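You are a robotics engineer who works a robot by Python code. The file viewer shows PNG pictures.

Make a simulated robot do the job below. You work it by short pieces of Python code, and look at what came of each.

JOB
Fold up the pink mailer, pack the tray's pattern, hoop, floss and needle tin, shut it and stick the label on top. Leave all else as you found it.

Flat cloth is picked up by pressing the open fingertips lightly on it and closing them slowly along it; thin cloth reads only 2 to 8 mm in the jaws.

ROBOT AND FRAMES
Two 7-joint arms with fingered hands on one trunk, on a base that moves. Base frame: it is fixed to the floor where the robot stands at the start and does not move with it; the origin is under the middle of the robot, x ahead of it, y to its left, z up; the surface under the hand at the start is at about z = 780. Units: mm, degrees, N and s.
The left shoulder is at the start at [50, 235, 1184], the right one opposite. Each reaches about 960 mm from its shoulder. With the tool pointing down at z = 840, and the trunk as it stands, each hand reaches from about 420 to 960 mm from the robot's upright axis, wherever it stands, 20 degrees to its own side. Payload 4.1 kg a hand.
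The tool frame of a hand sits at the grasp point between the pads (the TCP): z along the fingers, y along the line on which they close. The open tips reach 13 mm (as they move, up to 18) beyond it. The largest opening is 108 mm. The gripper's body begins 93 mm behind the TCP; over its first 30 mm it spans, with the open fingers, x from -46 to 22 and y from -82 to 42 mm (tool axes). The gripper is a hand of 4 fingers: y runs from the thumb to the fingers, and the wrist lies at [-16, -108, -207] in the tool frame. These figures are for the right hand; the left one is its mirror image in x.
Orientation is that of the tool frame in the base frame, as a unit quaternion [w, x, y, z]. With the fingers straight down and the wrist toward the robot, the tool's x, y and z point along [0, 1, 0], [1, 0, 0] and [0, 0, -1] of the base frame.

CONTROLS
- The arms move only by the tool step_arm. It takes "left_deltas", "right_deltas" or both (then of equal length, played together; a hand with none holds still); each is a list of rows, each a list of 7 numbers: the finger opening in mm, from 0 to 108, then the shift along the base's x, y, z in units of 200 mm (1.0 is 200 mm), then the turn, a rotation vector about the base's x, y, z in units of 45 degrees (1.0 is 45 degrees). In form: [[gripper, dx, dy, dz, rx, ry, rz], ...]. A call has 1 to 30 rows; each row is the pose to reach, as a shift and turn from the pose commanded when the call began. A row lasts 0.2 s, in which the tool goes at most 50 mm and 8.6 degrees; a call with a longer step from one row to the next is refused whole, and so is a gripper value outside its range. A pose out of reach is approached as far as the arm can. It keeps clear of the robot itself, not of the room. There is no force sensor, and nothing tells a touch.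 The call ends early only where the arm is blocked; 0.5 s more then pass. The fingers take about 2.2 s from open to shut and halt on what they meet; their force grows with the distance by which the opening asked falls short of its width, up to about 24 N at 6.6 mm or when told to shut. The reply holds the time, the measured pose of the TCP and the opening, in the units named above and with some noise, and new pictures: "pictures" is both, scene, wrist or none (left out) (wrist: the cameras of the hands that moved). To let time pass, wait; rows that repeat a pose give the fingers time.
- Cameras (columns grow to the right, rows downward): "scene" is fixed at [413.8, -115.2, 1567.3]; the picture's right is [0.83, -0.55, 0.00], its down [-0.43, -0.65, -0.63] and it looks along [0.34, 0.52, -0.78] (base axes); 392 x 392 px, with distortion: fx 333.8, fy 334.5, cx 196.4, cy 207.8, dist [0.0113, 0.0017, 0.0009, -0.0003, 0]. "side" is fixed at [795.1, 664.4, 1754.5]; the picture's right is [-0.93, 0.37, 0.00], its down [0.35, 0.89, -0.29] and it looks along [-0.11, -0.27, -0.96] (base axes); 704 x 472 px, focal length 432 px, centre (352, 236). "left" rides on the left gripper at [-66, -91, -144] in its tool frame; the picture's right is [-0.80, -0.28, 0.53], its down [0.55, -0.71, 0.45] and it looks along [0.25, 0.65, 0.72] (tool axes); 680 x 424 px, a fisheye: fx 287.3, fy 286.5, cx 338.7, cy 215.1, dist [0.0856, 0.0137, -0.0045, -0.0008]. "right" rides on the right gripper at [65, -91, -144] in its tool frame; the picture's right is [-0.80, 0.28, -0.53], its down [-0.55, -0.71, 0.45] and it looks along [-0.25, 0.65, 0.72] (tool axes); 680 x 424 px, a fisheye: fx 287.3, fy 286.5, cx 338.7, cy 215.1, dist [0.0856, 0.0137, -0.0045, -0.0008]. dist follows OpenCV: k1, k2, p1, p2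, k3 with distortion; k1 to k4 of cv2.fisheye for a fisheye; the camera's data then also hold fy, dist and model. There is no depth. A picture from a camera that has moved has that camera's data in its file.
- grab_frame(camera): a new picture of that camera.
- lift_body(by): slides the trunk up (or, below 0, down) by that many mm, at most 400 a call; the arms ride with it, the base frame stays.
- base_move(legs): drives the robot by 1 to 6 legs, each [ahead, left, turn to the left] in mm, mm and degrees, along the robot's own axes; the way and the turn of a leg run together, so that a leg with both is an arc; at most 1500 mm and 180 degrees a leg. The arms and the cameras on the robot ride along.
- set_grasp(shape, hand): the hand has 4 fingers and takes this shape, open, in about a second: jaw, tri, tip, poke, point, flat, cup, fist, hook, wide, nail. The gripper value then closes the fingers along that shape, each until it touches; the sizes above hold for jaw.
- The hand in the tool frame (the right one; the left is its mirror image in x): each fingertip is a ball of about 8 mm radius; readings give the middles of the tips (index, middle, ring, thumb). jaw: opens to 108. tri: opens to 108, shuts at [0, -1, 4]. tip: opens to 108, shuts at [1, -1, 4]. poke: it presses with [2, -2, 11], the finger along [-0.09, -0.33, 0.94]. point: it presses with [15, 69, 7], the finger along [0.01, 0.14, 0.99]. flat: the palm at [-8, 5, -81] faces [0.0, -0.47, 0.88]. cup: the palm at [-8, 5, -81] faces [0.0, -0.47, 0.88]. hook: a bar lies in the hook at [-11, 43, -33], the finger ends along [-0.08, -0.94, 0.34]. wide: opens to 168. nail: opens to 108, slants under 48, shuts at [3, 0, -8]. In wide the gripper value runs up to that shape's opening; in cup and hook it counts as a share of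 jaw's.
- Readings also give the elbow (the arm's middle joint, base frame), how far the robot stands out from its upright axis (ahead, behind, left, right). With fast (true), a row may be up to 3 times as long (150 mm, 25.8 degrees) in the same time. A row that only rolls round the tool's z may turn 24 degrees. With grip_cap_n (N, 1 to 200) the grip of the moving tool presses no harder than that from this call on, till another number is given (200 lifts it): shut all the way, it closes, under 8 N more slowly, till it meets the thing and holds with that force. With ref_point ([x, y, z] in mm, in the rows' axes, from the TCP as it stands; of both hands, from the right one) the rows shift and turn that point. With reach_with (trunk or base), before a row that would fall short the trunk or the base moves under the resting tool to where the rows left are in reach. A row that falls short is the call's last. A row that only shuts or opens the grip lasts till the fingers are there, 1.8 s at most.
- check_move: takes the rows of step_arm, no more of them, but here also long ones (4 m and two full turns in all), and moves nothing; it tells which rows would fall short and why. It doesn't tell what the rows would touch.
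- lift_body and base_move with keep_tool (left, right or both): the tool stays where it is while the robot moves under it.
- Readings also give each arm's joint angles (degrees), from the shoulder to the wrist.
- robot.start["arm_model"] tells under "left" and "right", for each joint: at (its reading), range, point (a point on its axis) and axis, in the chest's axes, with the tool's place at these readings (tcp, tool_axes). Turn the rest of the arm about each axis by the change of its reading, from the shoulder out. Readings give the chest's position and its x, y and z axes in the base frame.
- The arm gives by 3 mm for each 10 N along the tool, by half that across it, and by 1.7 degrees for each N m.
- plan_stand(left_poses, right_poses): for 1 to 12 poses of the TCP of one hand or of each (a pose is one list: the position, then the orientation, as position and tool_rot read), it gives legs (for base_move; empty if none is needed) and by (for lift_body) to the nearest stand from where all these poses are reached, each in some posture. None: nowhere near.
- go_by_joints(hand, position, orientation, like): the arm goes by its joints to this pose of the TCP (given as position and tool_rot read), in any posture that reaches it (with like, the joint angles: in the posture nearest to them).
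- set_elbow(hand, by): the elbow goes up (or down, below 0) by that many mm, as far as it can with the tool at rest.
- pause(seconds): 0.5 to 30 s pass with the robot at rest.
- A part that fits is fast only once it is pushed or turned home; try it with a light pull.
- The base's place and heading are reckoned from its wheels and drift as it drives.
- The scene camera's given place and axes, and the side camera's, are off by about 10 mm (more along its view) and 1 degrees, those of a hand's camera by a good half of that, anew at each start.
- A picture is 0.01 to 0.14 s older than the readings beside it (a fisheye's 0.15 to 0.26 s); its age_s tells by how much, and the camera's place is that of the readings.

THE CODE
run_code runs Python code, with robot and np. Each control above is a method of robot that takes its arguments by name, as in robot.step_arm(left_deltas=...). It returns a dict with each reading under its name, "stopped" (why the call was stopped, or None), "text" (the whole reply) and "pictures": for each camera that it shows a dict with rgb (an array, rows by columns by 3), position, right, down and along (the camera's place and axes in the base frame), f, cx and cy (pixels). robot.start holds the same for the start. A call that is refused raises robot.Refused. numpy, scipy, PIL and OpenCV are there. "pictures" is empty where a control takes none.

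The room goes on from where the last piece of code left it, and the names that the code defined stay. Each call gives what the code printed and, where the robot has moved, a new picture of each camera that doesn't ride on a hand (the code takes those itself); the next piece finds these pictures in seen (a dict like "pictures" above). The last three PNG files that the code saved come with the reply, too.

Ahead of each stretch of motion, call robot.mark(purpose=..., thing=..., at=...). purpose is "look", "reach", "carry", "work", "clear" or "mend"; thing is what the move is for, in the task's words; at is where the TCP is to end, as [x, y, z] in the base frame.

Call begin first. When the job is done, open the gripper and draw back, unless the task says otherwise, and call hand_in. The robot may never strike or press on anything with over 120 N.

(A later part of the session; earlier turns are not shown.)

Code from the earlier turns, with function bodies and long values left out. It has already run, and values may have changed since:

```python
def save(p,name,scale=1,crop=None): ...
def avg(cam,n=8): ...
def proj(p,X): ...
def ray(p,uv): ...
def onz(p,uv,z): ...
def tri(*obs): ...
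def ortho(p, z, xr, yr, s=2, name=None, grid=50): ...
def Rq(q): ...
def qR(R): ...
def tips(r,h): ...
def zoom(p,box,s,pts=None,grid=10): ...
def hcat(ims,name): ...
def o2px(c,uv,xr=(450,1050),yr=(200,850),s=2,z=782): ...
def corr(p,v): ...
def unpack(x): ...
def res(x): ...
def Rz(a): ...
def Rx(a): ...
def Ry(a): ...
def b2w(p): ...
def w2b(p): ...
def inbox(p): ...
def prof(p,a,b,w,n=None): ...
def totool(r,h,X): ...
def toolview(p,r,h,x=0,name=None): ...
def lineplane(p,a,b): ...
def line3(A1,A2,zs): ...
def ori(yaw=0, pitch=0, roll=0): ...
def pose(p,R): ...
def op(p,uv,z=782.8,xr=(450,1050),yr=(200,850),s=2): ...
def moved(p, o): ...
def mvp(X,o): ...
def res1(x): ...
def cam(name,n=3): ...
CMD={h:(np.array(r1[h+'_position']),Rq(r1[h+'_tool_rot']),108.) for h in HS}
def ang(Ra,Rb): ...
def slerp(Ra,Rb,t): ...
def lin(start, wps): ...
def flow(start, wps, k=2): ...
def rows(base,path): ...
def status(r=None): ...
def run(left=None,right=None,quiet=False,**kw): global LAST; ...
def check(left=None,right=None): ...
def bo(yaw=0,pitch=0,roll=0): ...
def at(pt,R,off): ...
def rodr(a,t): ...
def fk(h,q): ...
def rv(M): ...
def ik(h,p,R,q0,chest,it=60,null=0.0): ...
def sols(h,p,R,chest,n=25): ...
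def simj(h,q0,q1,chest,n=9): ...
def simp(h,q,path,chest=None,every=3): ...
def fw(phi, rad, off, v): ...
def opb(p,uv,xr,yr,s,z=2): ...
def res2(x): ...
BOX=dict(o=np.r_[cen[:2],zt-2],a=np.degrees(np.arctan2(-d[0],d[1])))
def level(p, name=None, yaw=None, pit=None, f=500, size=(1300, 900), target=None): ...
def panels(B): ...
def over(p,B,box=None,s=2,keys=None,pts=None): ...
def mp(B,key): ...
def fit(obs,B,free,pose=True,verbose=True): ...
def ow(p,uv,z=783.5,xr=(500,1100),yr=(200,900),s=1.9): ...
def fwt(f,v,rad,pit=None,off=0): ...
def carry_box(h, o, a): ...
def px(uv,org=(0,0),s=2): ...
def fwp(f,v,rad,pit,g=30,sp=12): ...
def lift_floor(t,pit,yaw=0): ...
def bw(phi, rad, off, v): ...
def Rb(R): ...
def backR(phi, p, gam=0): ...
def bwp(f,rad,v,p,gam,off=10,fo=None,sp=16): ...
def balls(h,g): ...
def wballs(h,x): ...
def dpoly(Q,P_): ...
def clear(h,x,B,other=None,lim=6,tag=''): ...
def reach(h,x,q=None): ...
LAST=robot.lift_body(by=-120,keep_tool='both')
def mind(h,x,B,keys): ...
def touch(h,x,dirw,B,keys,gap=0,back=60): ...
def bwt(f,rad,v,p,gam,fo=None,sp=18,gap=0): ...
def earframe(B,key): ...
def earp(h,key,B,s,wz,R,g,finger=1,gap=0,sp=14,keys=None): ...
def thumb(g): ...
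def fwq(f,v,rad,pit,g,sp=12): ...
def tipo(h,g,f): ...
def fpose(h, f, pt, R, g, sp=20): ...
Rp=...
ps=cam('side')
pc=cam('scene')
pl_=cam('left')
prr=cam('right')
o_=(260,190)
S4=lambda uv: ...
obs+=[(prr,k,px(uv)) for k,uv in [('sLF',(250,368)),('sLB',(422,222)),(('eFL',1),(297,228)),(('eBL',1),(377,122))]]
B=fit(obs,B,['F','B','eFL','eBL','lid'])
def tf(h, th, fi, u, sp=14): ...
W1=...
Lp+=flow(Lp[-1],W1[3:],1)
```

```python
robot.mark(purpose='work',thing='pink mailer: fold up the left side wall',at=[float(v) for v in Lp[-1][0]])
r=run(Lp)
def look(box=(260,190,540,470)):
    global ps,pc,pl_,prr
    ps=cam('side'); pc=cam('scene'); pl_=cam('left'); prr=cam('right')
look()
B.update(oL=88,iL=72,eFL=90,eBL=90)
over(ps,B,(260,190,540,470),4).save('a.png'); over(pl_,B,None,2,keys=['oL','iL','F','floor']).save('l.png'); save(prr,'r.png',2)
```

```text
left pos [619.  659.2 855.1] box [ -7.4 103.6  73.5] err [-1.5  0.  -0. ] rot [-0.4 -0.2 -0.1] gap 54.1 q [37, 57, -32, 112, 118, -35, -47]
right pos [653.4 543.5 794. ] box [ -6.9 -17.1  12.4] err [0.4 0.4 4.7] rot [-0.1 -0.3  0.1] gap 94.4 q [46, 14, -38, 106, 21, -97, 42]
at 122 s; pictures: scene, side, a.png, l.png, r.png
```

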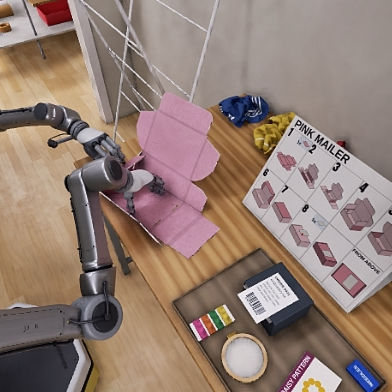

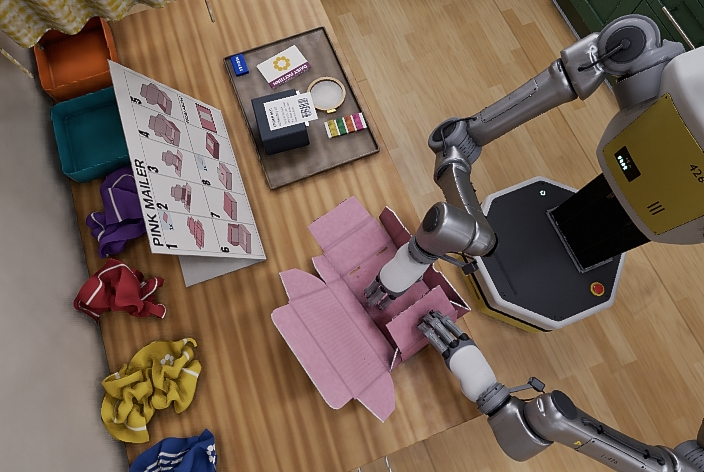

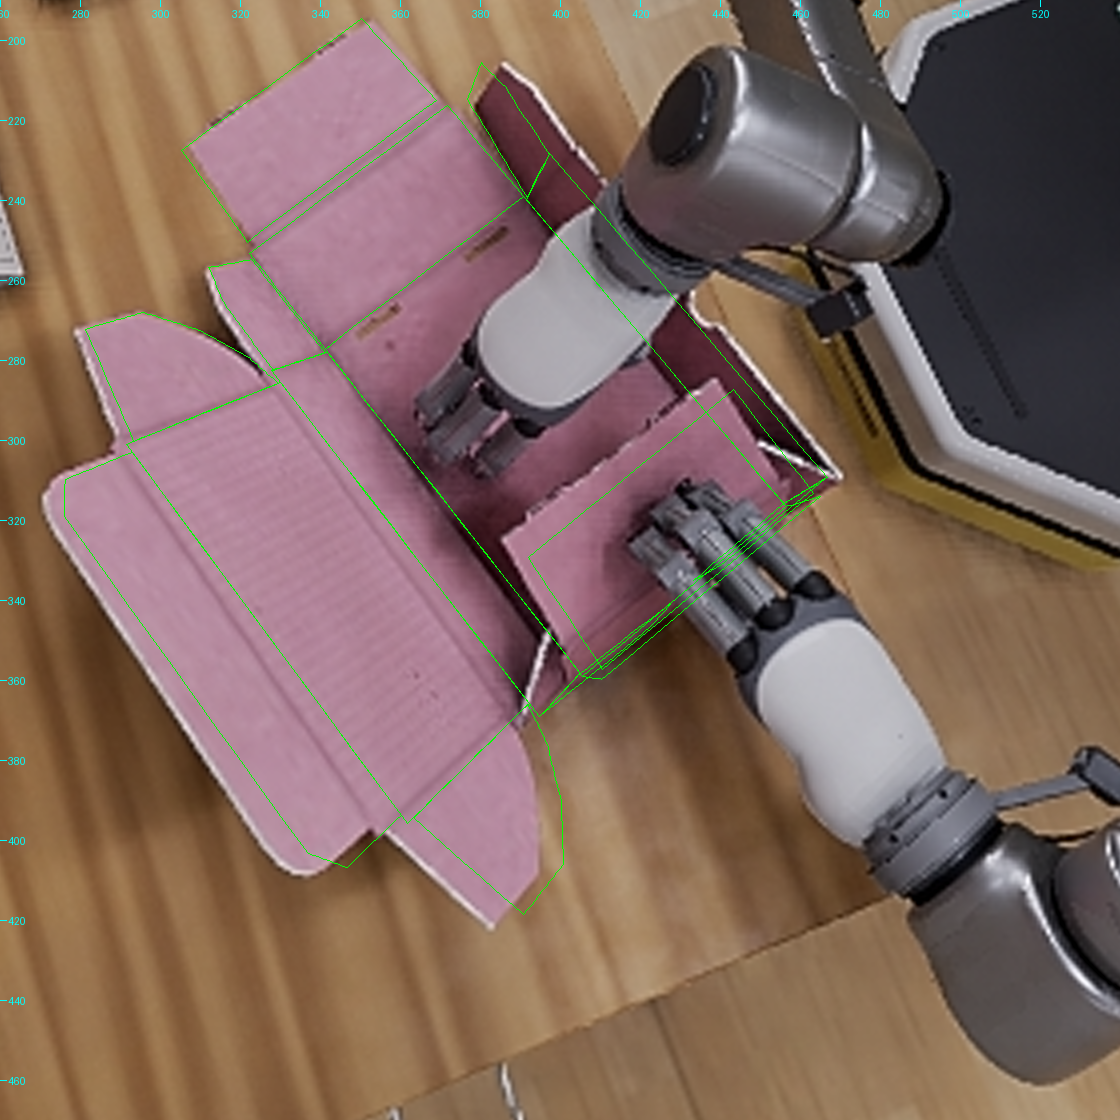

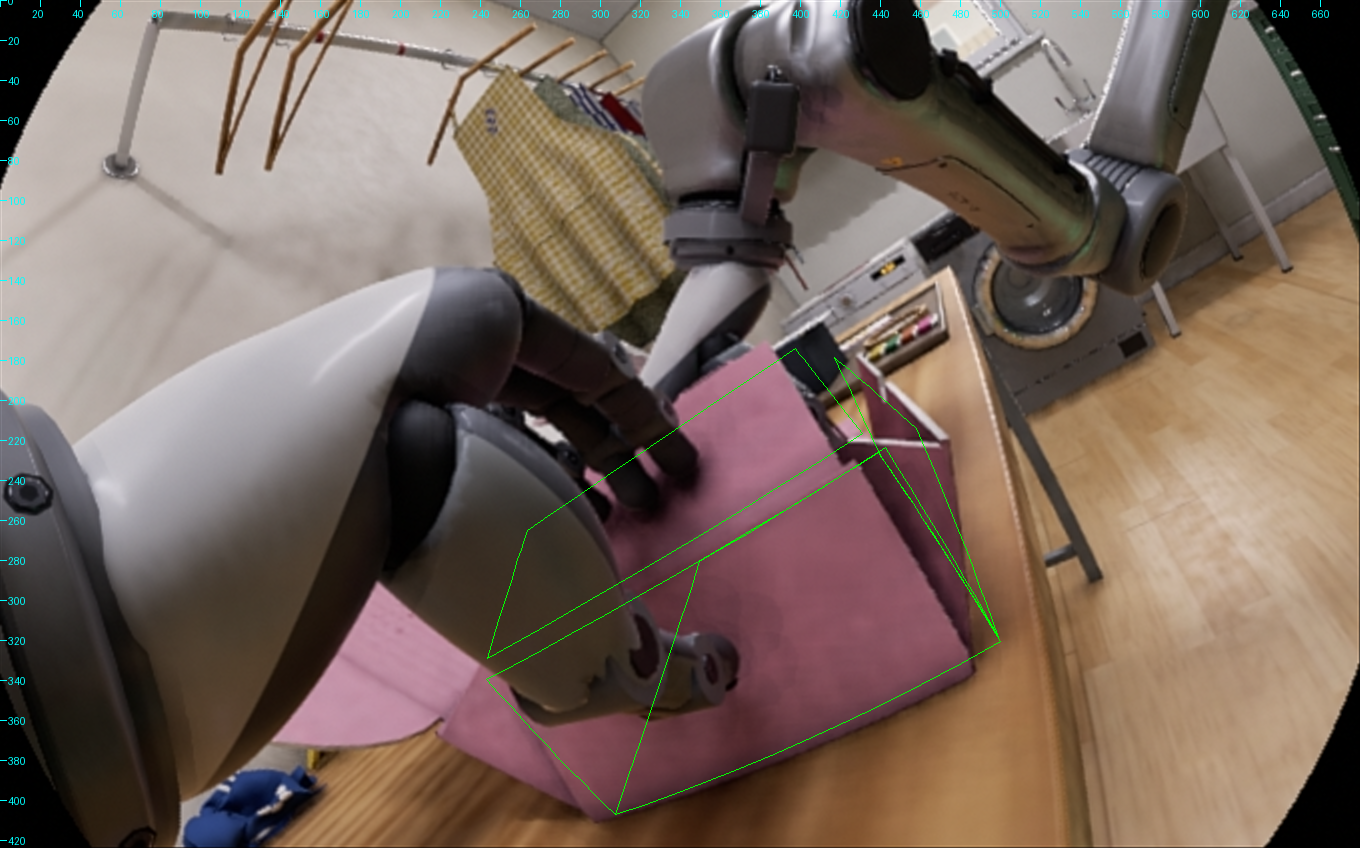

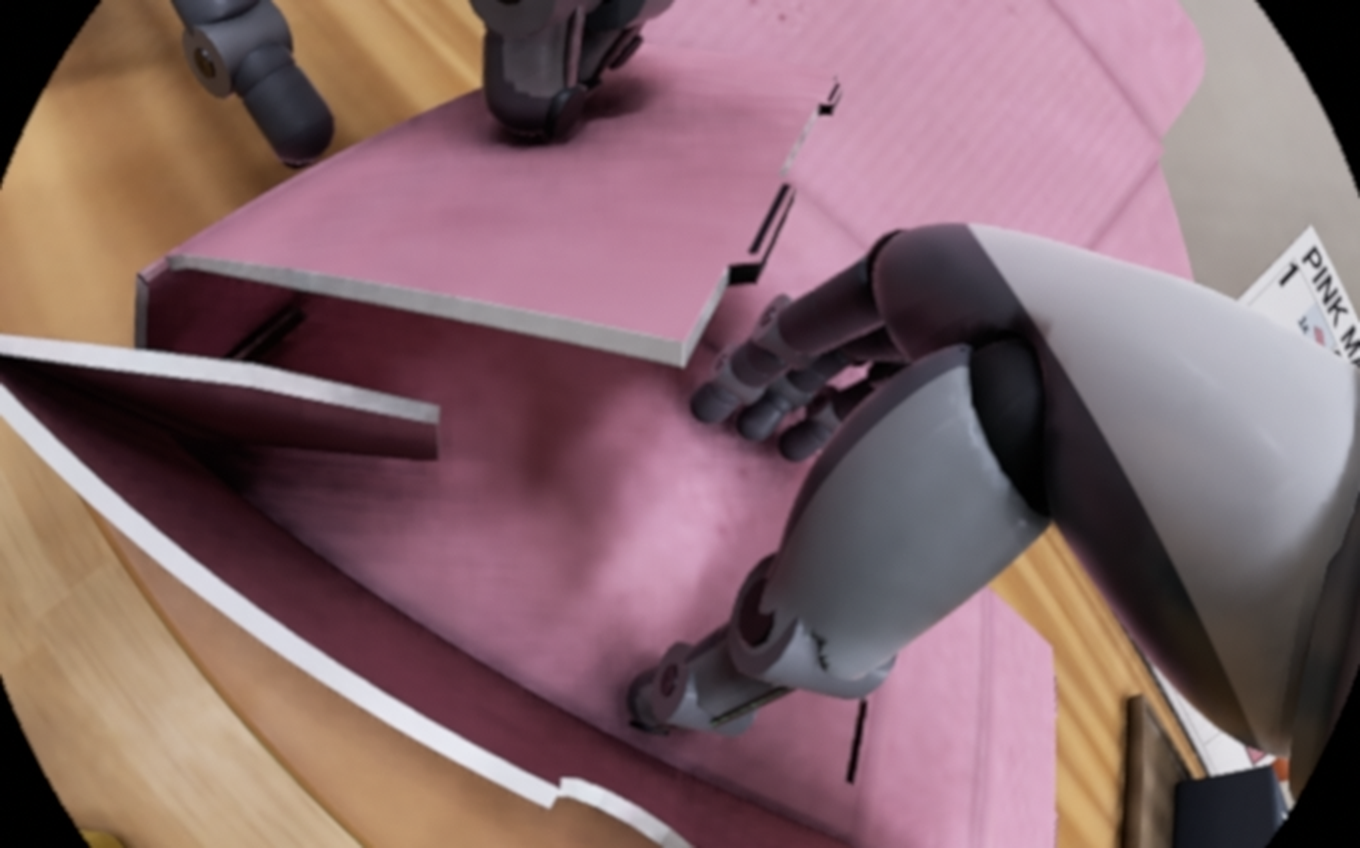

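```python
obs=[(ps,k,S4(uv)) for k,uv in [(('iR',1),(369,18)),(('iR',2),(188,148)),(('iL',1),(718,380)),(('iL',2),(502,538)),('sRF',(486,243)),('sRB',(378,320)),(('F',2),(840,475)),(('B',2),(524,714)),(('dR',4),(76,330)),(('dL',4),(492,927))]]
obs+=[(prr,k,px(uv)) for k,uv in [(('iL',1),(683,354)),(('iL',0),(175,262)),(('oL',1),(143,276)),(('eFL',2),(438,412))]]
obs+=[(pl_,k,px(uv)) for k,uv in [(('oL',0),(975,674)),(('oL',1),(853,464)),(('iL',1),(772,343)),(('oL',3),(596,818)),(('F',2),(949,443))]]
B=fit(obs,dict(B,oL=102,iL=60,eFL=130,eBL=125),['F','B','eFL','oL','iL','lid'])
Pn=panels(B)
for k in('oL','iL','eFL','eBL'):print(k,np.round(Pn[k]).tolist())
print({k:np.round(w2b(v),1) for k,v in zip('imrt',tips(LAST,'left'))})
over(ps,B,(340,260,480,400),8).save('a.png'); over(prr,B,None,2,keys=['oL','iL','F','floor','eFL']).save('r.png');zoom(pc,(90,120,190,220),10).save('b.png')
```

```text
{'o': array([659.8, 564.7, 781.6]), 'a': np.float64(14.326991302193083)} {'F': 69.2, 'B': 62.6, 'eFL': 148.9, 'eFR': -9.2, 'eBL': 125.0, 'lid': -10.9, 'oL': 104.5, 'iL': 44.8} 
res [ 0.8  1.  -1.3 -1.5 -2.9 -1.7 -1.7 -0.2 -0.4  0.2 -0.8  0.7  0.2  1.8  1.8  3.6 -0.2 -1.2 -0.8 -0.  -0.7  0.1 -0.5 -1.9 -0.3 -0.7 -0.9 -0.1  0.8 -3.1  0.2
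 -2.3 -1.8 -2.6  0.9  0.3 -0.1 -3.2]
oL [[-74.0, 115.0, 1.0], [-74.0, 97.0, 71.0], [74.0, 97.0, 71.0], [74.0, 115.0, 1.0]]
iL [[-71.0, 93.0, 76.0], [-68.0, 33.0, 112.0], [68.0, 33.0, 112.0], [71.0, 93.0, 76.0]]
eFL [[-75.0, 113.0, 4.0], [-41.0, 53.0, 17.0], [-59.0, 53.0, 65.0], [-75.0, 72.0, 72.0], [-99.0, 113.0, 66.0]]
eBL [[75.0, 113.0, 4.0], [24.0, 72.0, 30.0], [48.0, 72.0, 76.0], [70.0, 86.0, 78.0], [106.0, 113.0, 62.0]]
{'i': array([-24.5,  71.1,  95.8]), 'm': array([-6.4, 75.2, 93. ]), 'r': array([12. , 76.3, 96.7]), 't': array([-14.3, 125.9,  46.8])}
at 122 s; pictures: a.png, r.png, b.png
```

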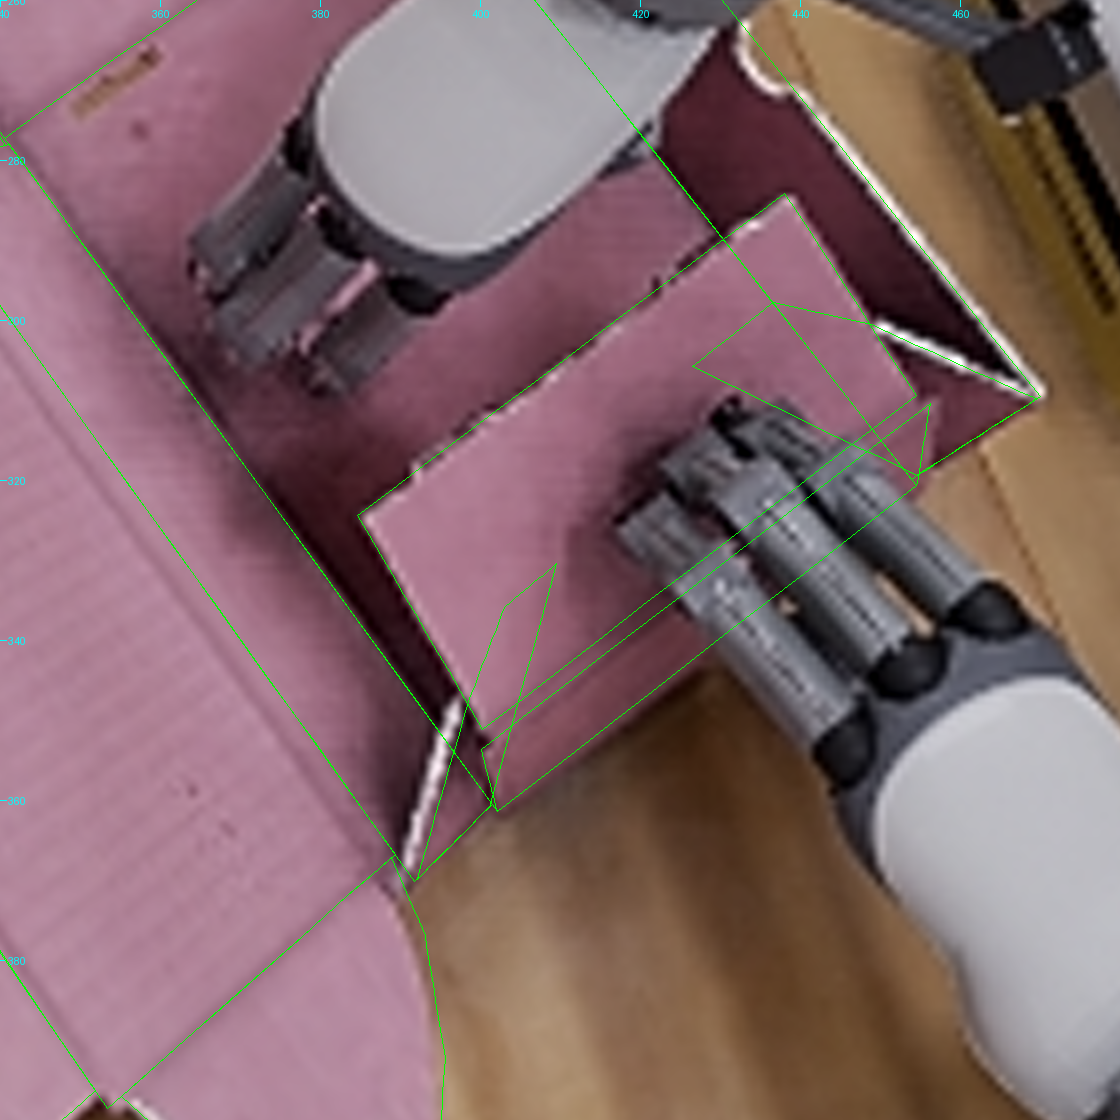

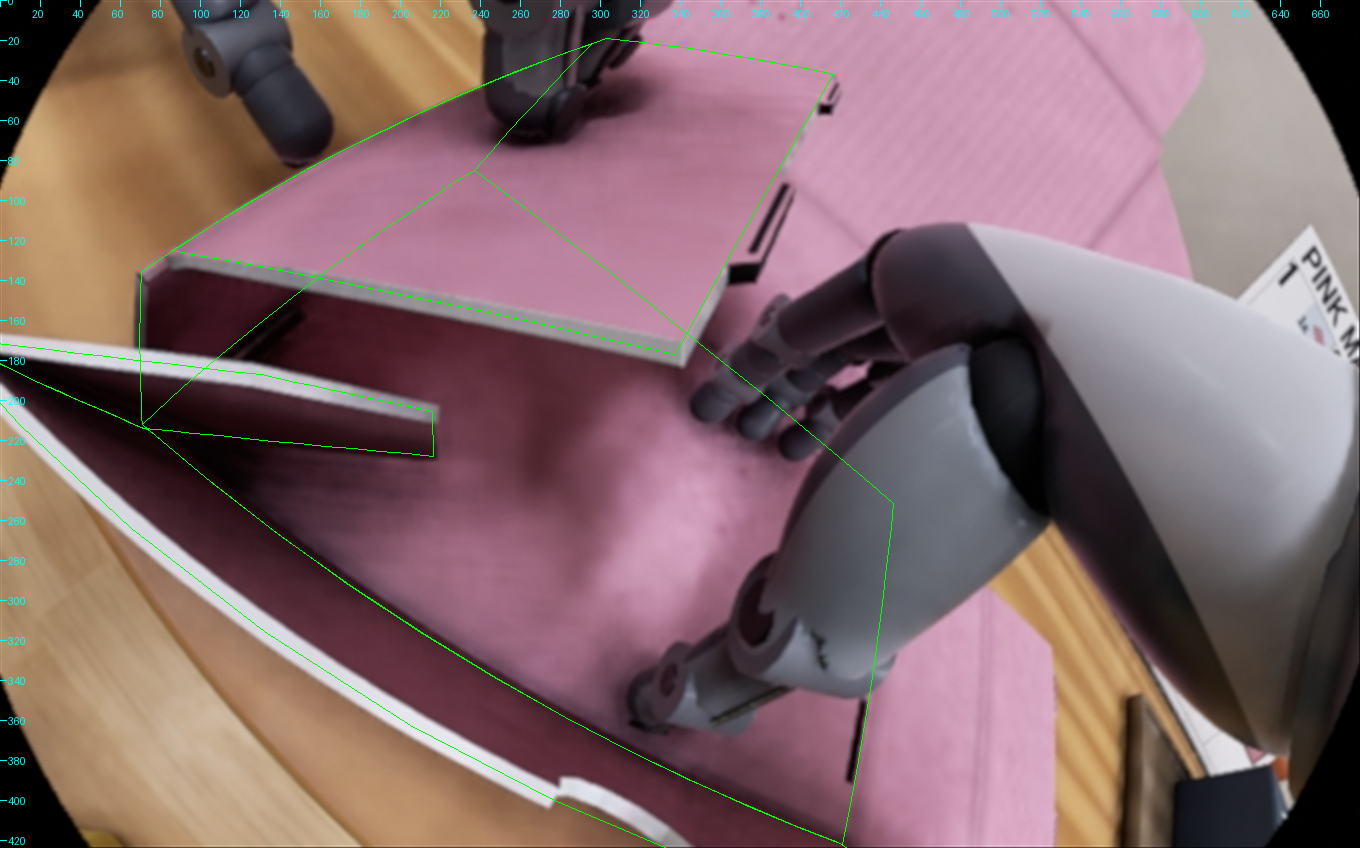

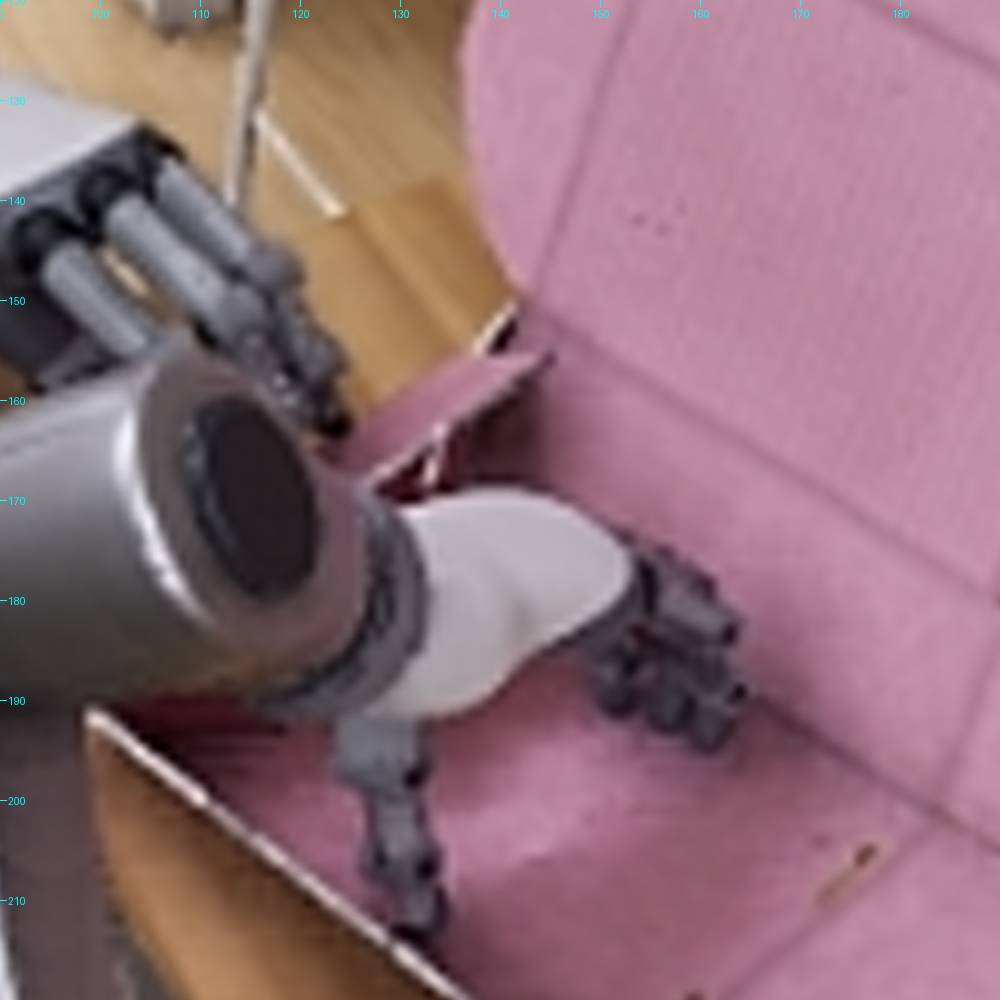

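```python
W2=[tf('left',(133,56),(86,108),-6,14),tf('left',(132,64),(86,126),-6,14),tf('left',(127,59),(67,113),-6,12),tf('left',(125,51),(59,90),-6,12)]
Lp=flow(CMD['left'],W2,1)
c=CMD['right'];Rp=lin(c,[(c[0]+[0,0,-1.3],c[1],84,0.7)])
for i,x in enumerate(Lp):
    clear('left',x,dict(B,oL=88,iL=80,B=65,F=84,eFL=90,eBL=90),CMD['right'],tag='%d g%.0f '%(i,x[2])+str([np.round(w2b(x[0]+x[1]@tipo('left',x[2],f))).tolist() for f in 'mt']))
check(Lp,Rp)
robot.mark(purpose='work',thing='pink mailer: roll the left inner wall over the ears',at=[float(v) for v in Lp[-1][0]])
r=run(Lp,Rp)
look()
B.update(oL=89,iL=85,eFL=90,eBL=90,F=84,B=65)
over(ps,B,(340,260,480,400),8).save('a.png'); over(pl_,B,None,2,keys=['oL','iL','F','floor']).save('l.png'); save(prr,'r.png',2)
```

```text
0 g53 [[0.0, 80.0, 100.0], [-7.0, 129.0, 52.0]] oL:ttip 3; iL:itip 5
1 g55 [[3.0, 84.0, 109.0], [-4.0, 132.0, 58.0]] oL:ttip 5
2 g62 [[4.0, 84.0, 121.0], [-2.0, 131.0, 60.0]] oL:ttip 4
3 g64 [[4.0, 76.0, 119.0], [-2.0, 130.0, 61.0]] oL:ttip 3
4 g66 [[4.0, 67.0, 111.0], [-2.0, 128.0, 58.0]] oL:ttip 2
5 g64 [[4.0, 62.0, 101.0], [-2.0, 126.0, 55.0]] oL:ttip 0; iL:itip 2
6 g62 [[4.0, 58.0, 89.0], [-2.0, 125.0, 51.0]] eFL:ttip 5; oL:ttip -1; iL:mtip -8
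7 rows: every row is in reach
left fingertips at the last pose, as now bent (base frame): [[630.0, 617.0, 869.0], [647.0, 626.0, 868.0], [664.0, 630.0, 872.0], [626.0, 681.0, 834.0]]
right fingertips at the last pose, as now bent (base frame): [[700.0, 567.0, 783.0], [709.0, 550.0, 784.0], [714.0, 533.0, 788.0], [606.0, 523.0, 784.0]]
left pos [632.4 653.5 857.8] box [-4.6 92.8 76.2] err [1.5 0.1 2.9] rot [-0.4  0.1  0.2] gap 55.1 q [49, 59, -42, 110, 110, -39, -35]
right pos [653.8 543.9 793.8] box [-10.9 -18.7  12.2] err [0.8 0.8 5.8] rot [-0.  -0.3  0.1] gap 76.1 q [46, 14, -38, 106, 21, -97, 42]
at 124 s; pictures: scene, side, a.png, l.png, r.png
```

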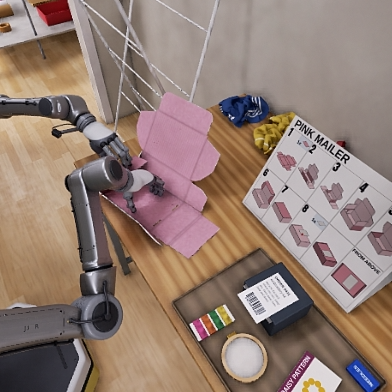

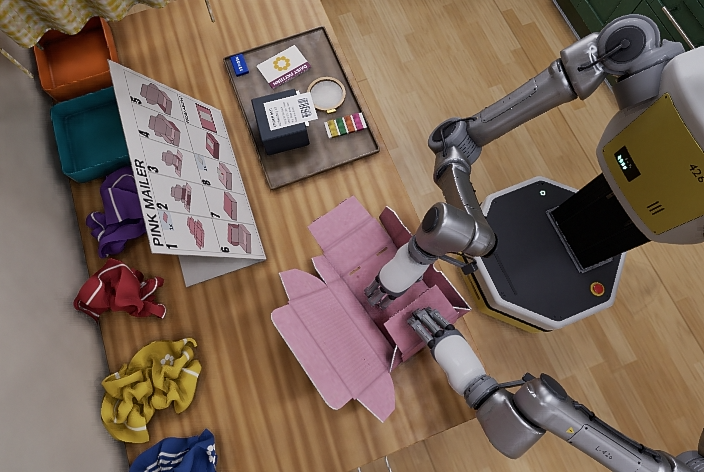

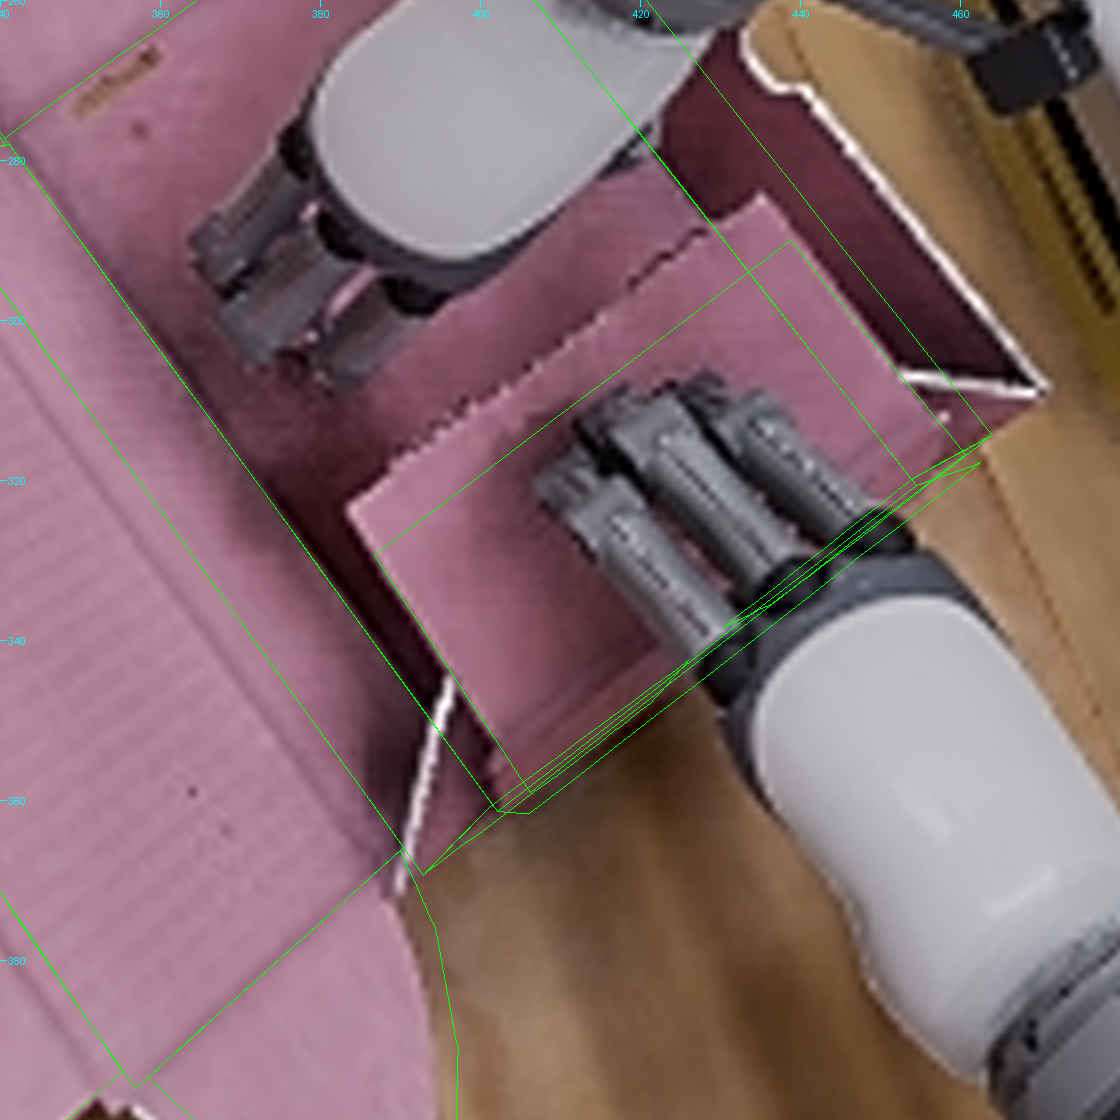

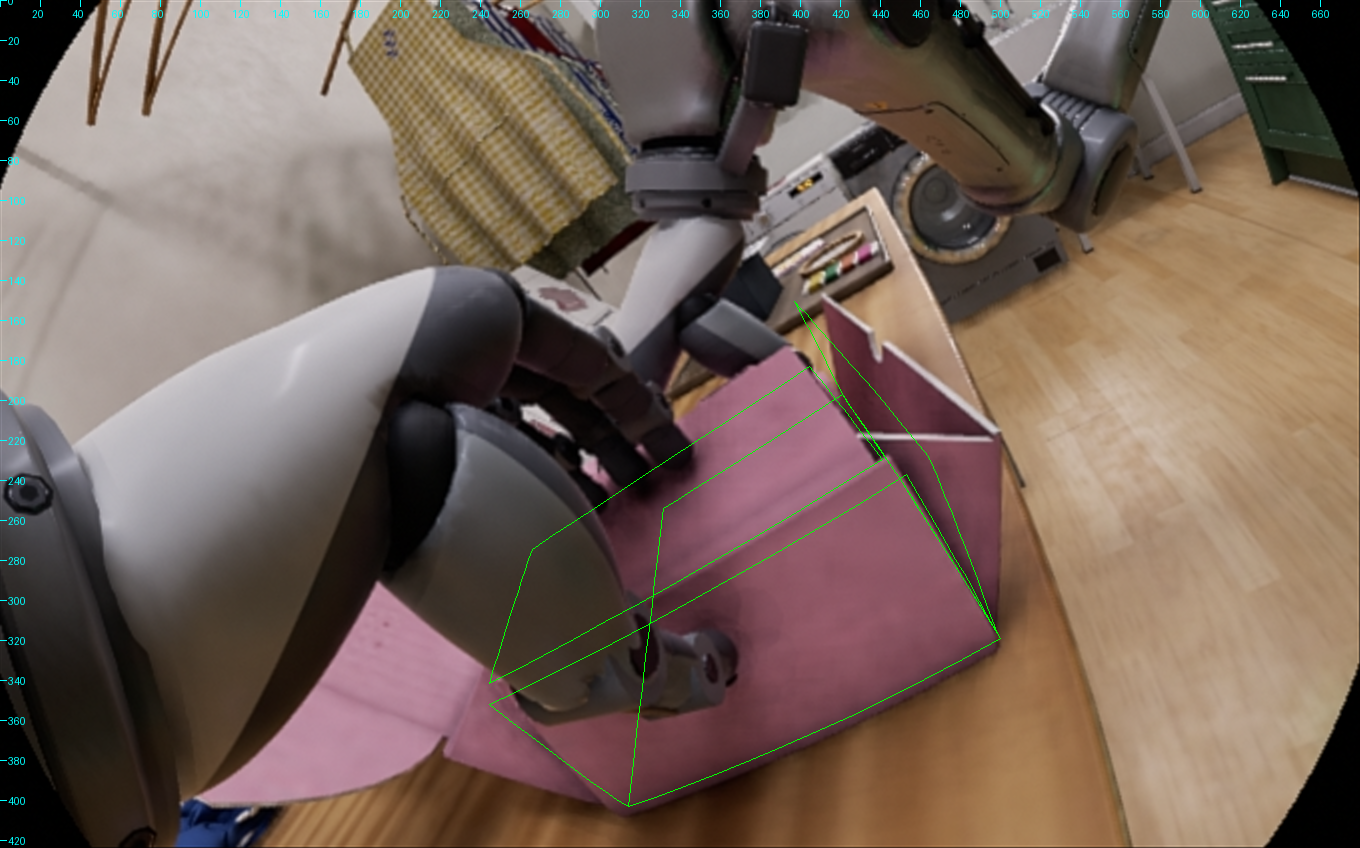

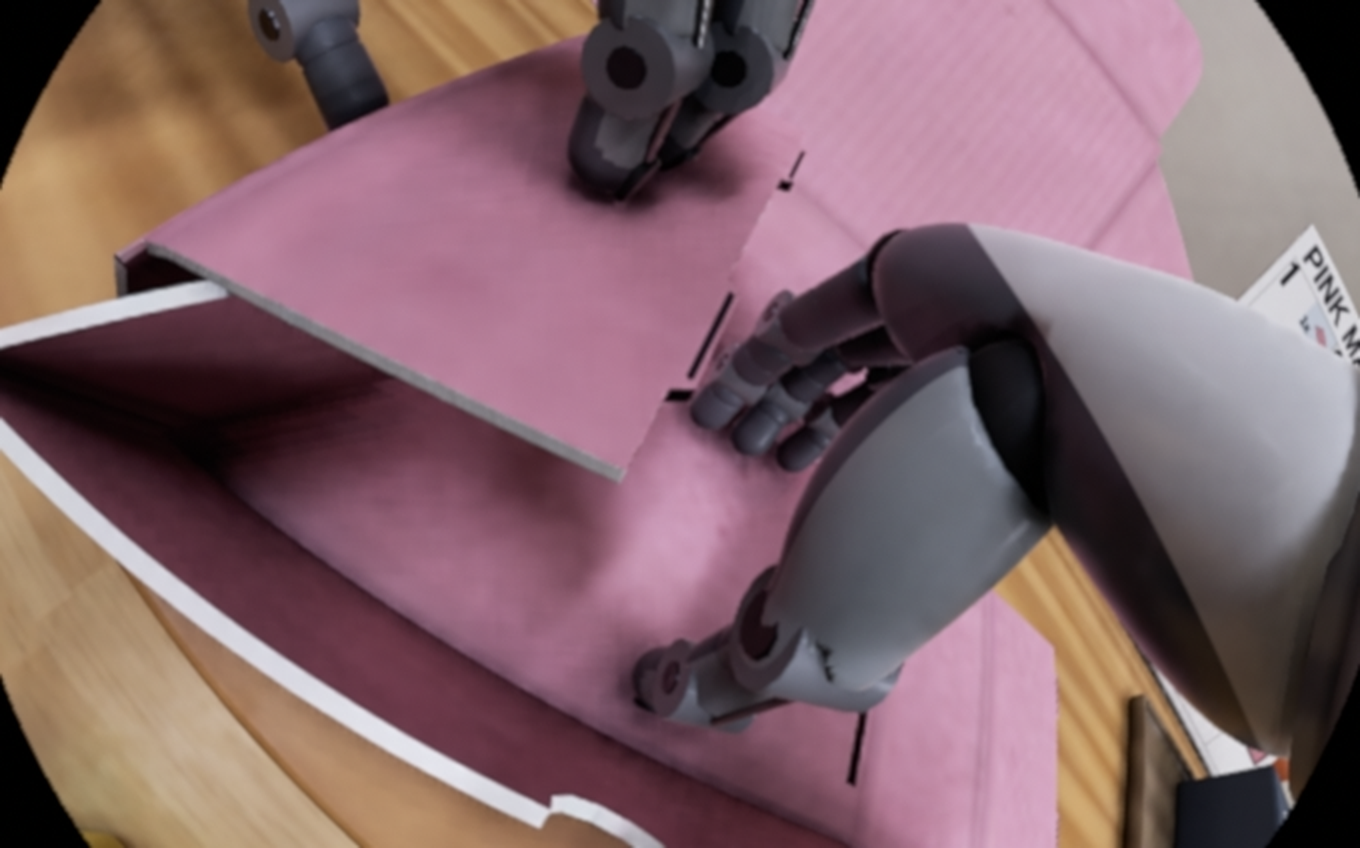

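```python
S8=lambda uv:px(uv,(340,260),8)
obs=[(ps,k,S8(uv)) for k,uv in [(('iL',1),(763,193)),(('iL',2),(347,513)),('sRB',(117,81)),(('F',2),(1047,387)),(('B',2),(398,890))]]
obs+=[(prr,k,px(uv)) for k,uv in [(('iL',1),(622,474)),(('iL',0),(150,248)),(('oL',1),(119,260))]]
obs+=[(pl_,k,px(uv)) for k,uv in [(('oL',0),(997,648)),(('oL',1),(888,460)),(('iL',1),(793,348)),(('oL',3),(628,812)),(('F',2),(997,434)),(('eFR',3),(826,297))]]
B=fit(obs,dict(B,oL=95,iL=80,eFL=120,eBL=125,F=66,B=54),['F','B','oL','iL','eFR'])
over(ps,B,(260,190,540,470),4).save('a.png');over(pc,B,(50,70,250,270),5).save('b.png')
Pn=panels(B)
for k in('oL','iL','eFR','eBR','dR'):print(k,np.round(Pn[k]).tolist())
print({k:np.round(w2b(v),1) for k,v in zip('imrt',tips(LAST,'left'))})
```

```text
{'o': array([660. , 565.4, 781.6]), 'a': np.float64(14.366546535211647)} {'F': 67.6, 'B': 58.6, 'eFL': 120.0, 'eFR': -11.5, 'eBL': 125.0, 'lid': -10.9, 'oL': 101.9, 'iL': 65.5} 
res [-1.3  0.1 -1.8 -1.3 -1.   1.2 -0.3  2.2  0.9  1.3 -1.1 -0.2  0.5 -2.5  0.1 -1.8  1.  -2.7  0.5 -1.7  0.2 -1.8 -0.3 -1.4  1.2 -0.8 -0.4 -9.1]
oL [[-74.0, 115.0, 1.0], [-74.0, 100.0, 72.0], [74.0, 100.0, 72.0], [74.0, 115.0, 1.0]]
iL [[-71.0, 96.0, 76.0], [-68.0, 28.0, 91.0], [68.0, 28.0, 91.0], [71.0, 96.0, 76.0]]
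eFR [[-75.0, -113.0, 4.0], [-88.0, -182.0, -1.0], [-108.0, -182.0, 46.0], [-108.0, -159.0, 59.0], [-100.0, -113.0, 65.0]]
eBR [[76.0, -113.0, 4.0], [76.0, -183.0, 4.0], [102.0, -183.0, 47.0], [108.0, -160.0, 58.0], [110.0, -113.0, 60.0]]
dR [[112.0, -104.0, 63.0], [118.0, -124.0, 69.0], [133.0, -148.0, 86.0], [155.0, -167.0, 110.0], [188.0, -167.0, 147.0], [204.0, -104.0, 164.0]]
{'i': array([-13.9,  58.4,  92.4]), 'm': array([ 5.6, 55.3, 93.4]), 'r': array([22.1, 58.3, 95.4]), 't': array([ -3.5, 116. ,  57.5])}
at 124 s; pictures: a.png, b.png
```

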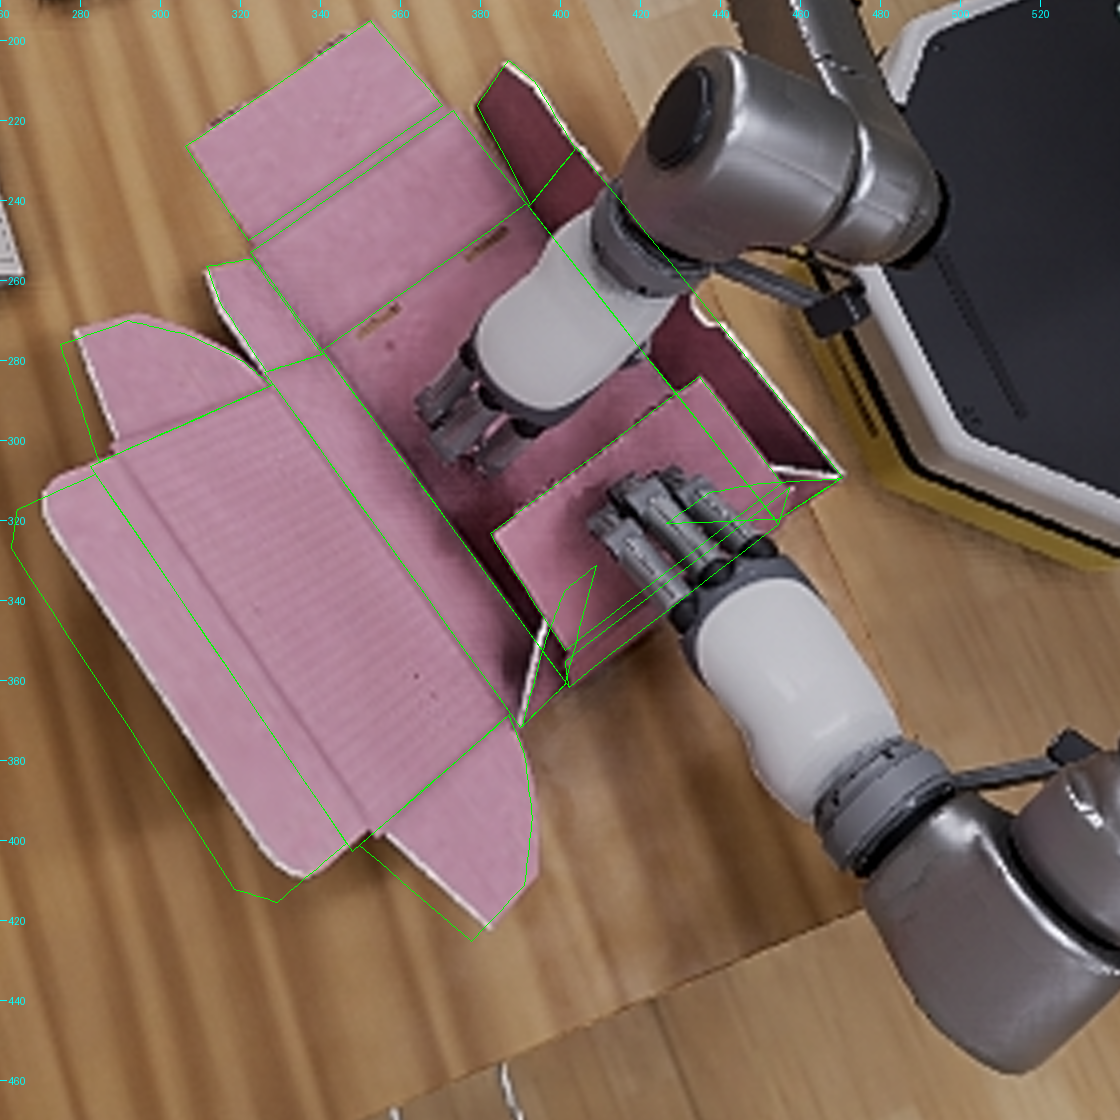

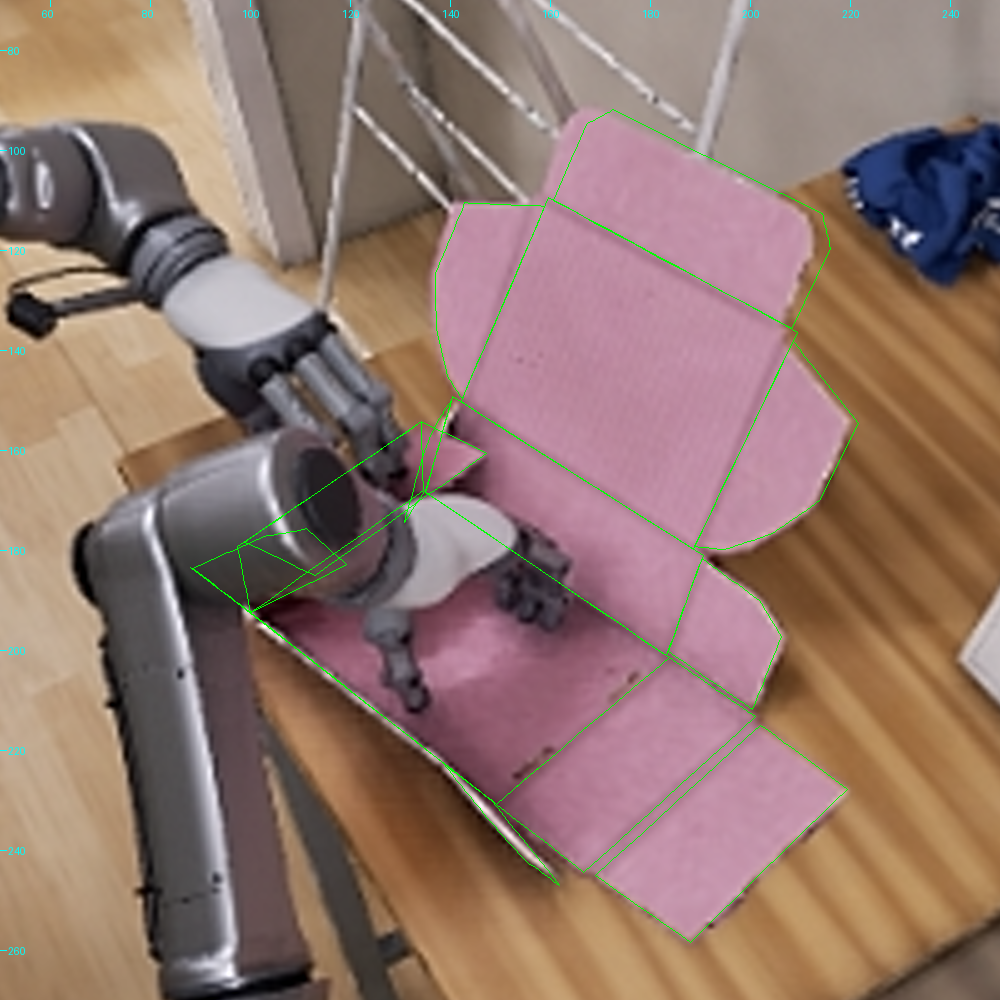

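```python
B['lid']=-5
c=CMD['right']
Rp=lin(c,[(b2w([-10,-22,21]),c[1],84,14)])
Rp+=flow(Rp[-1],[(b2w([-6,-95,38]),bo(-2,0,26),100,30),(b2w([-12,-160,47]),bo(-7,0,52),108,30),(b2w([-24,-208,48]),bo(-14,0,70),108,24)],1)
for i,x in enumerate(Rp): clear('right',x,B,CMD['left'],tag='%d '%i+str(np.round(w2b(x[0]))))
simp('right',LAST['right_joint angles'],Rp)
check(None,Rp)
x=Rp[-1];print('wrist',x[0]+x[1]@[-16,-108,-207])
```

```text
0 [-11. -21.  14.] floor:itip -1; TABLE:itip 2
1 [-10. -22.  21.] 
2 [ -9. -40.  25.] 
3 [ -8. -59.  30.] 
4 [ -7. -77.  34.] 
5 [ -7. -95.  38.] 
6 [  -8. -111.   40.] 
7 [  -9. -128.   42.] 
8 [ -11. -144.   45.] 
9 [ -13. -160.   47.] 
10 [ -16. -176.   47.] 
11 [ -20. -192.   48.] 
12 [ -24. -208.   48.] 
0 [48, 18, -41, 106, 24, -96, 45] e0.000 mg 19 elbow [388.4 256.7 825.3]
3 [48, 30, -40, 110, 38, -84, 54] e0.000 mg 31 elbow [385.8 181.2 853. ]
6 [42, 38, -32, 109, 54, -68, 55] e0.000 mg 35 elbow [348.8 117.7 852.4]
9 [34, 42, -23, 106, 70, -55, 51] e0.000 mg 38 elbow [305.4  84.4 835.9]
12 [25, 41, -13, 103, 82, -46, 47] e0.000 mg 41 elbow [256.4  75.4 803.8]
13 rows: every row is in reach
right fingertips at the last pose, as now bent (base frame): [[736.0, 365.0, 836.0], [736.0, 358.0, 820.0], [738.0, 349.0, 804.0], [643.0, 359.0, 824.0]]
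wrist [581.6 157.3 885.4]
at 124 s; pictures: scene, side
```

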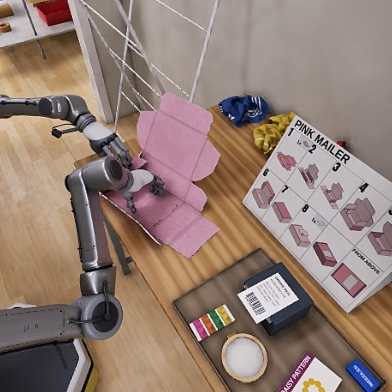

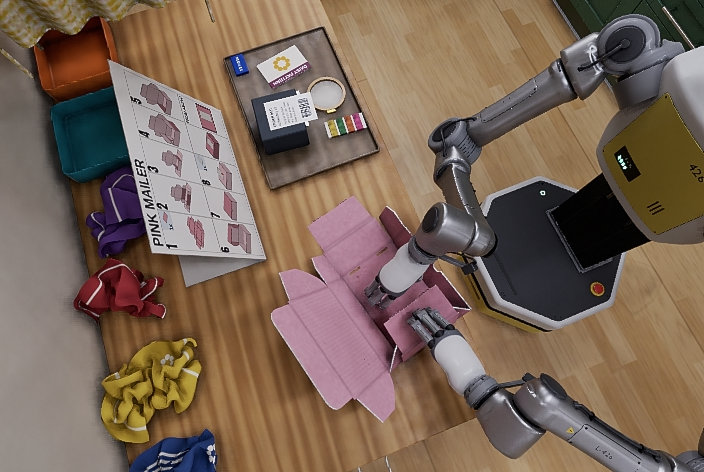

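```python
c=CMD['right']
Rp=lin(c,[(b2w([-10,-22,21]),c[1],90,14)])
Rp+=flow(Rp[-1],[(b2w([-6,-95,38]),bo(-2,0,23),104,32),(b2w([-12,-160,48]),bo(-7,0,46),108,32),(b2w([-24,-210,52]),bo(-14,0,66),108,24)],1)
robot.mark(purpose='reach',thing='pink mailer: front and back walls, to hold them upright',at=[float(v) for v in Rp[-1][0]])
r=run(None,Rp)
if r:
    LAST=robot.set_grasp(shape='wide',hand='right');print(LAST['text'])
    CMD['right']=(CMD['right'][0],CMD['right'][1],168)
    T=np.array(tips(LAST,'right'));print((T-np.array(LAST['right_position']))@CMD['right'][1])
look()
over(ps,B,(260,120,540,400),4).save('a.png');over(pc,B,(50,120,250,320),5).save('b.png'); over(prr,B,None,2).save('r.png')
```

```text
left pos [632.4 653.1 856.9] box [-5.  91.8 75.3] err [ 1.5 -0.3  2. ] rot [-0.4 -0.1  0.2] gap 61.8 q [49, 60, -42, 111, 110, -39, -35]
right pos [688.9 357.4 834.1] box [ -23.6 -208.7   52.5] err [0.  1.4 0.5] rot [ 0.1 -0.1 -0.1] gap 107.3 q [27, 17, 11, 104, 64, -76, 39]
time_s: 127.9
left_position: [632.2, 653.0, 857.1]
left_tool_rot: [0.265, 0.956, 0.122, 0.034]
left_finger_gap: 61.3
left_shape: jaw
left_fingertips: [[-9.3, 39.3, 3.8], [8.4, 37.8, 3.9], [26.8, 39.0, 0.9], [3.5, -38.8, 3.0]]
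left_joint angles: [48.7, 59.6, -42.0, 110.8, 109.7, -39.0, -34.5]
left_elbow: [327.6, 1067.8, 963.1]
right_position: [688.8, 357.2, 834.1]
right_tool_rot: [-0.386, 0.591, 0.595, 0.385]
right_finger_gap: 165.0
right_shape: wide
right_fingertips: [[8.5, 91.8, -18.2], [-9.9, 89.3, -18.2], [-28.1, 90.4, -22.3], [-10.3, -89.7, -15.7]]
right_joint angles: [26.7, 16.8, 11.0, 104.4, 64.1, -76.3, 39.3]
right_elbow: [279.5, 206.1, 743.6]
trunk travel left (down, up): [-558.0, 382.0]
robot x, y, heading: [4.8, 551.4, -0.2]
stands out: [794.0, 289.0, 602.0, 441.0]
chest position: [7.3, 547.3, 1051.4]
chest axes: [[1.0, -0.0039, -0.0036], [0.0039, 1.0, -0.0002], [0.0036, 0.0002, 1.0]]
[[  8.6  91.8 -18.4]
 [ -9.8  89.3 -18.3]
 [-28.   90.4 -22.4]
 [-10.4 -89.7 -15.5]]
at 128 s; pictures: scene, side, a.png, b.png, r.png
```

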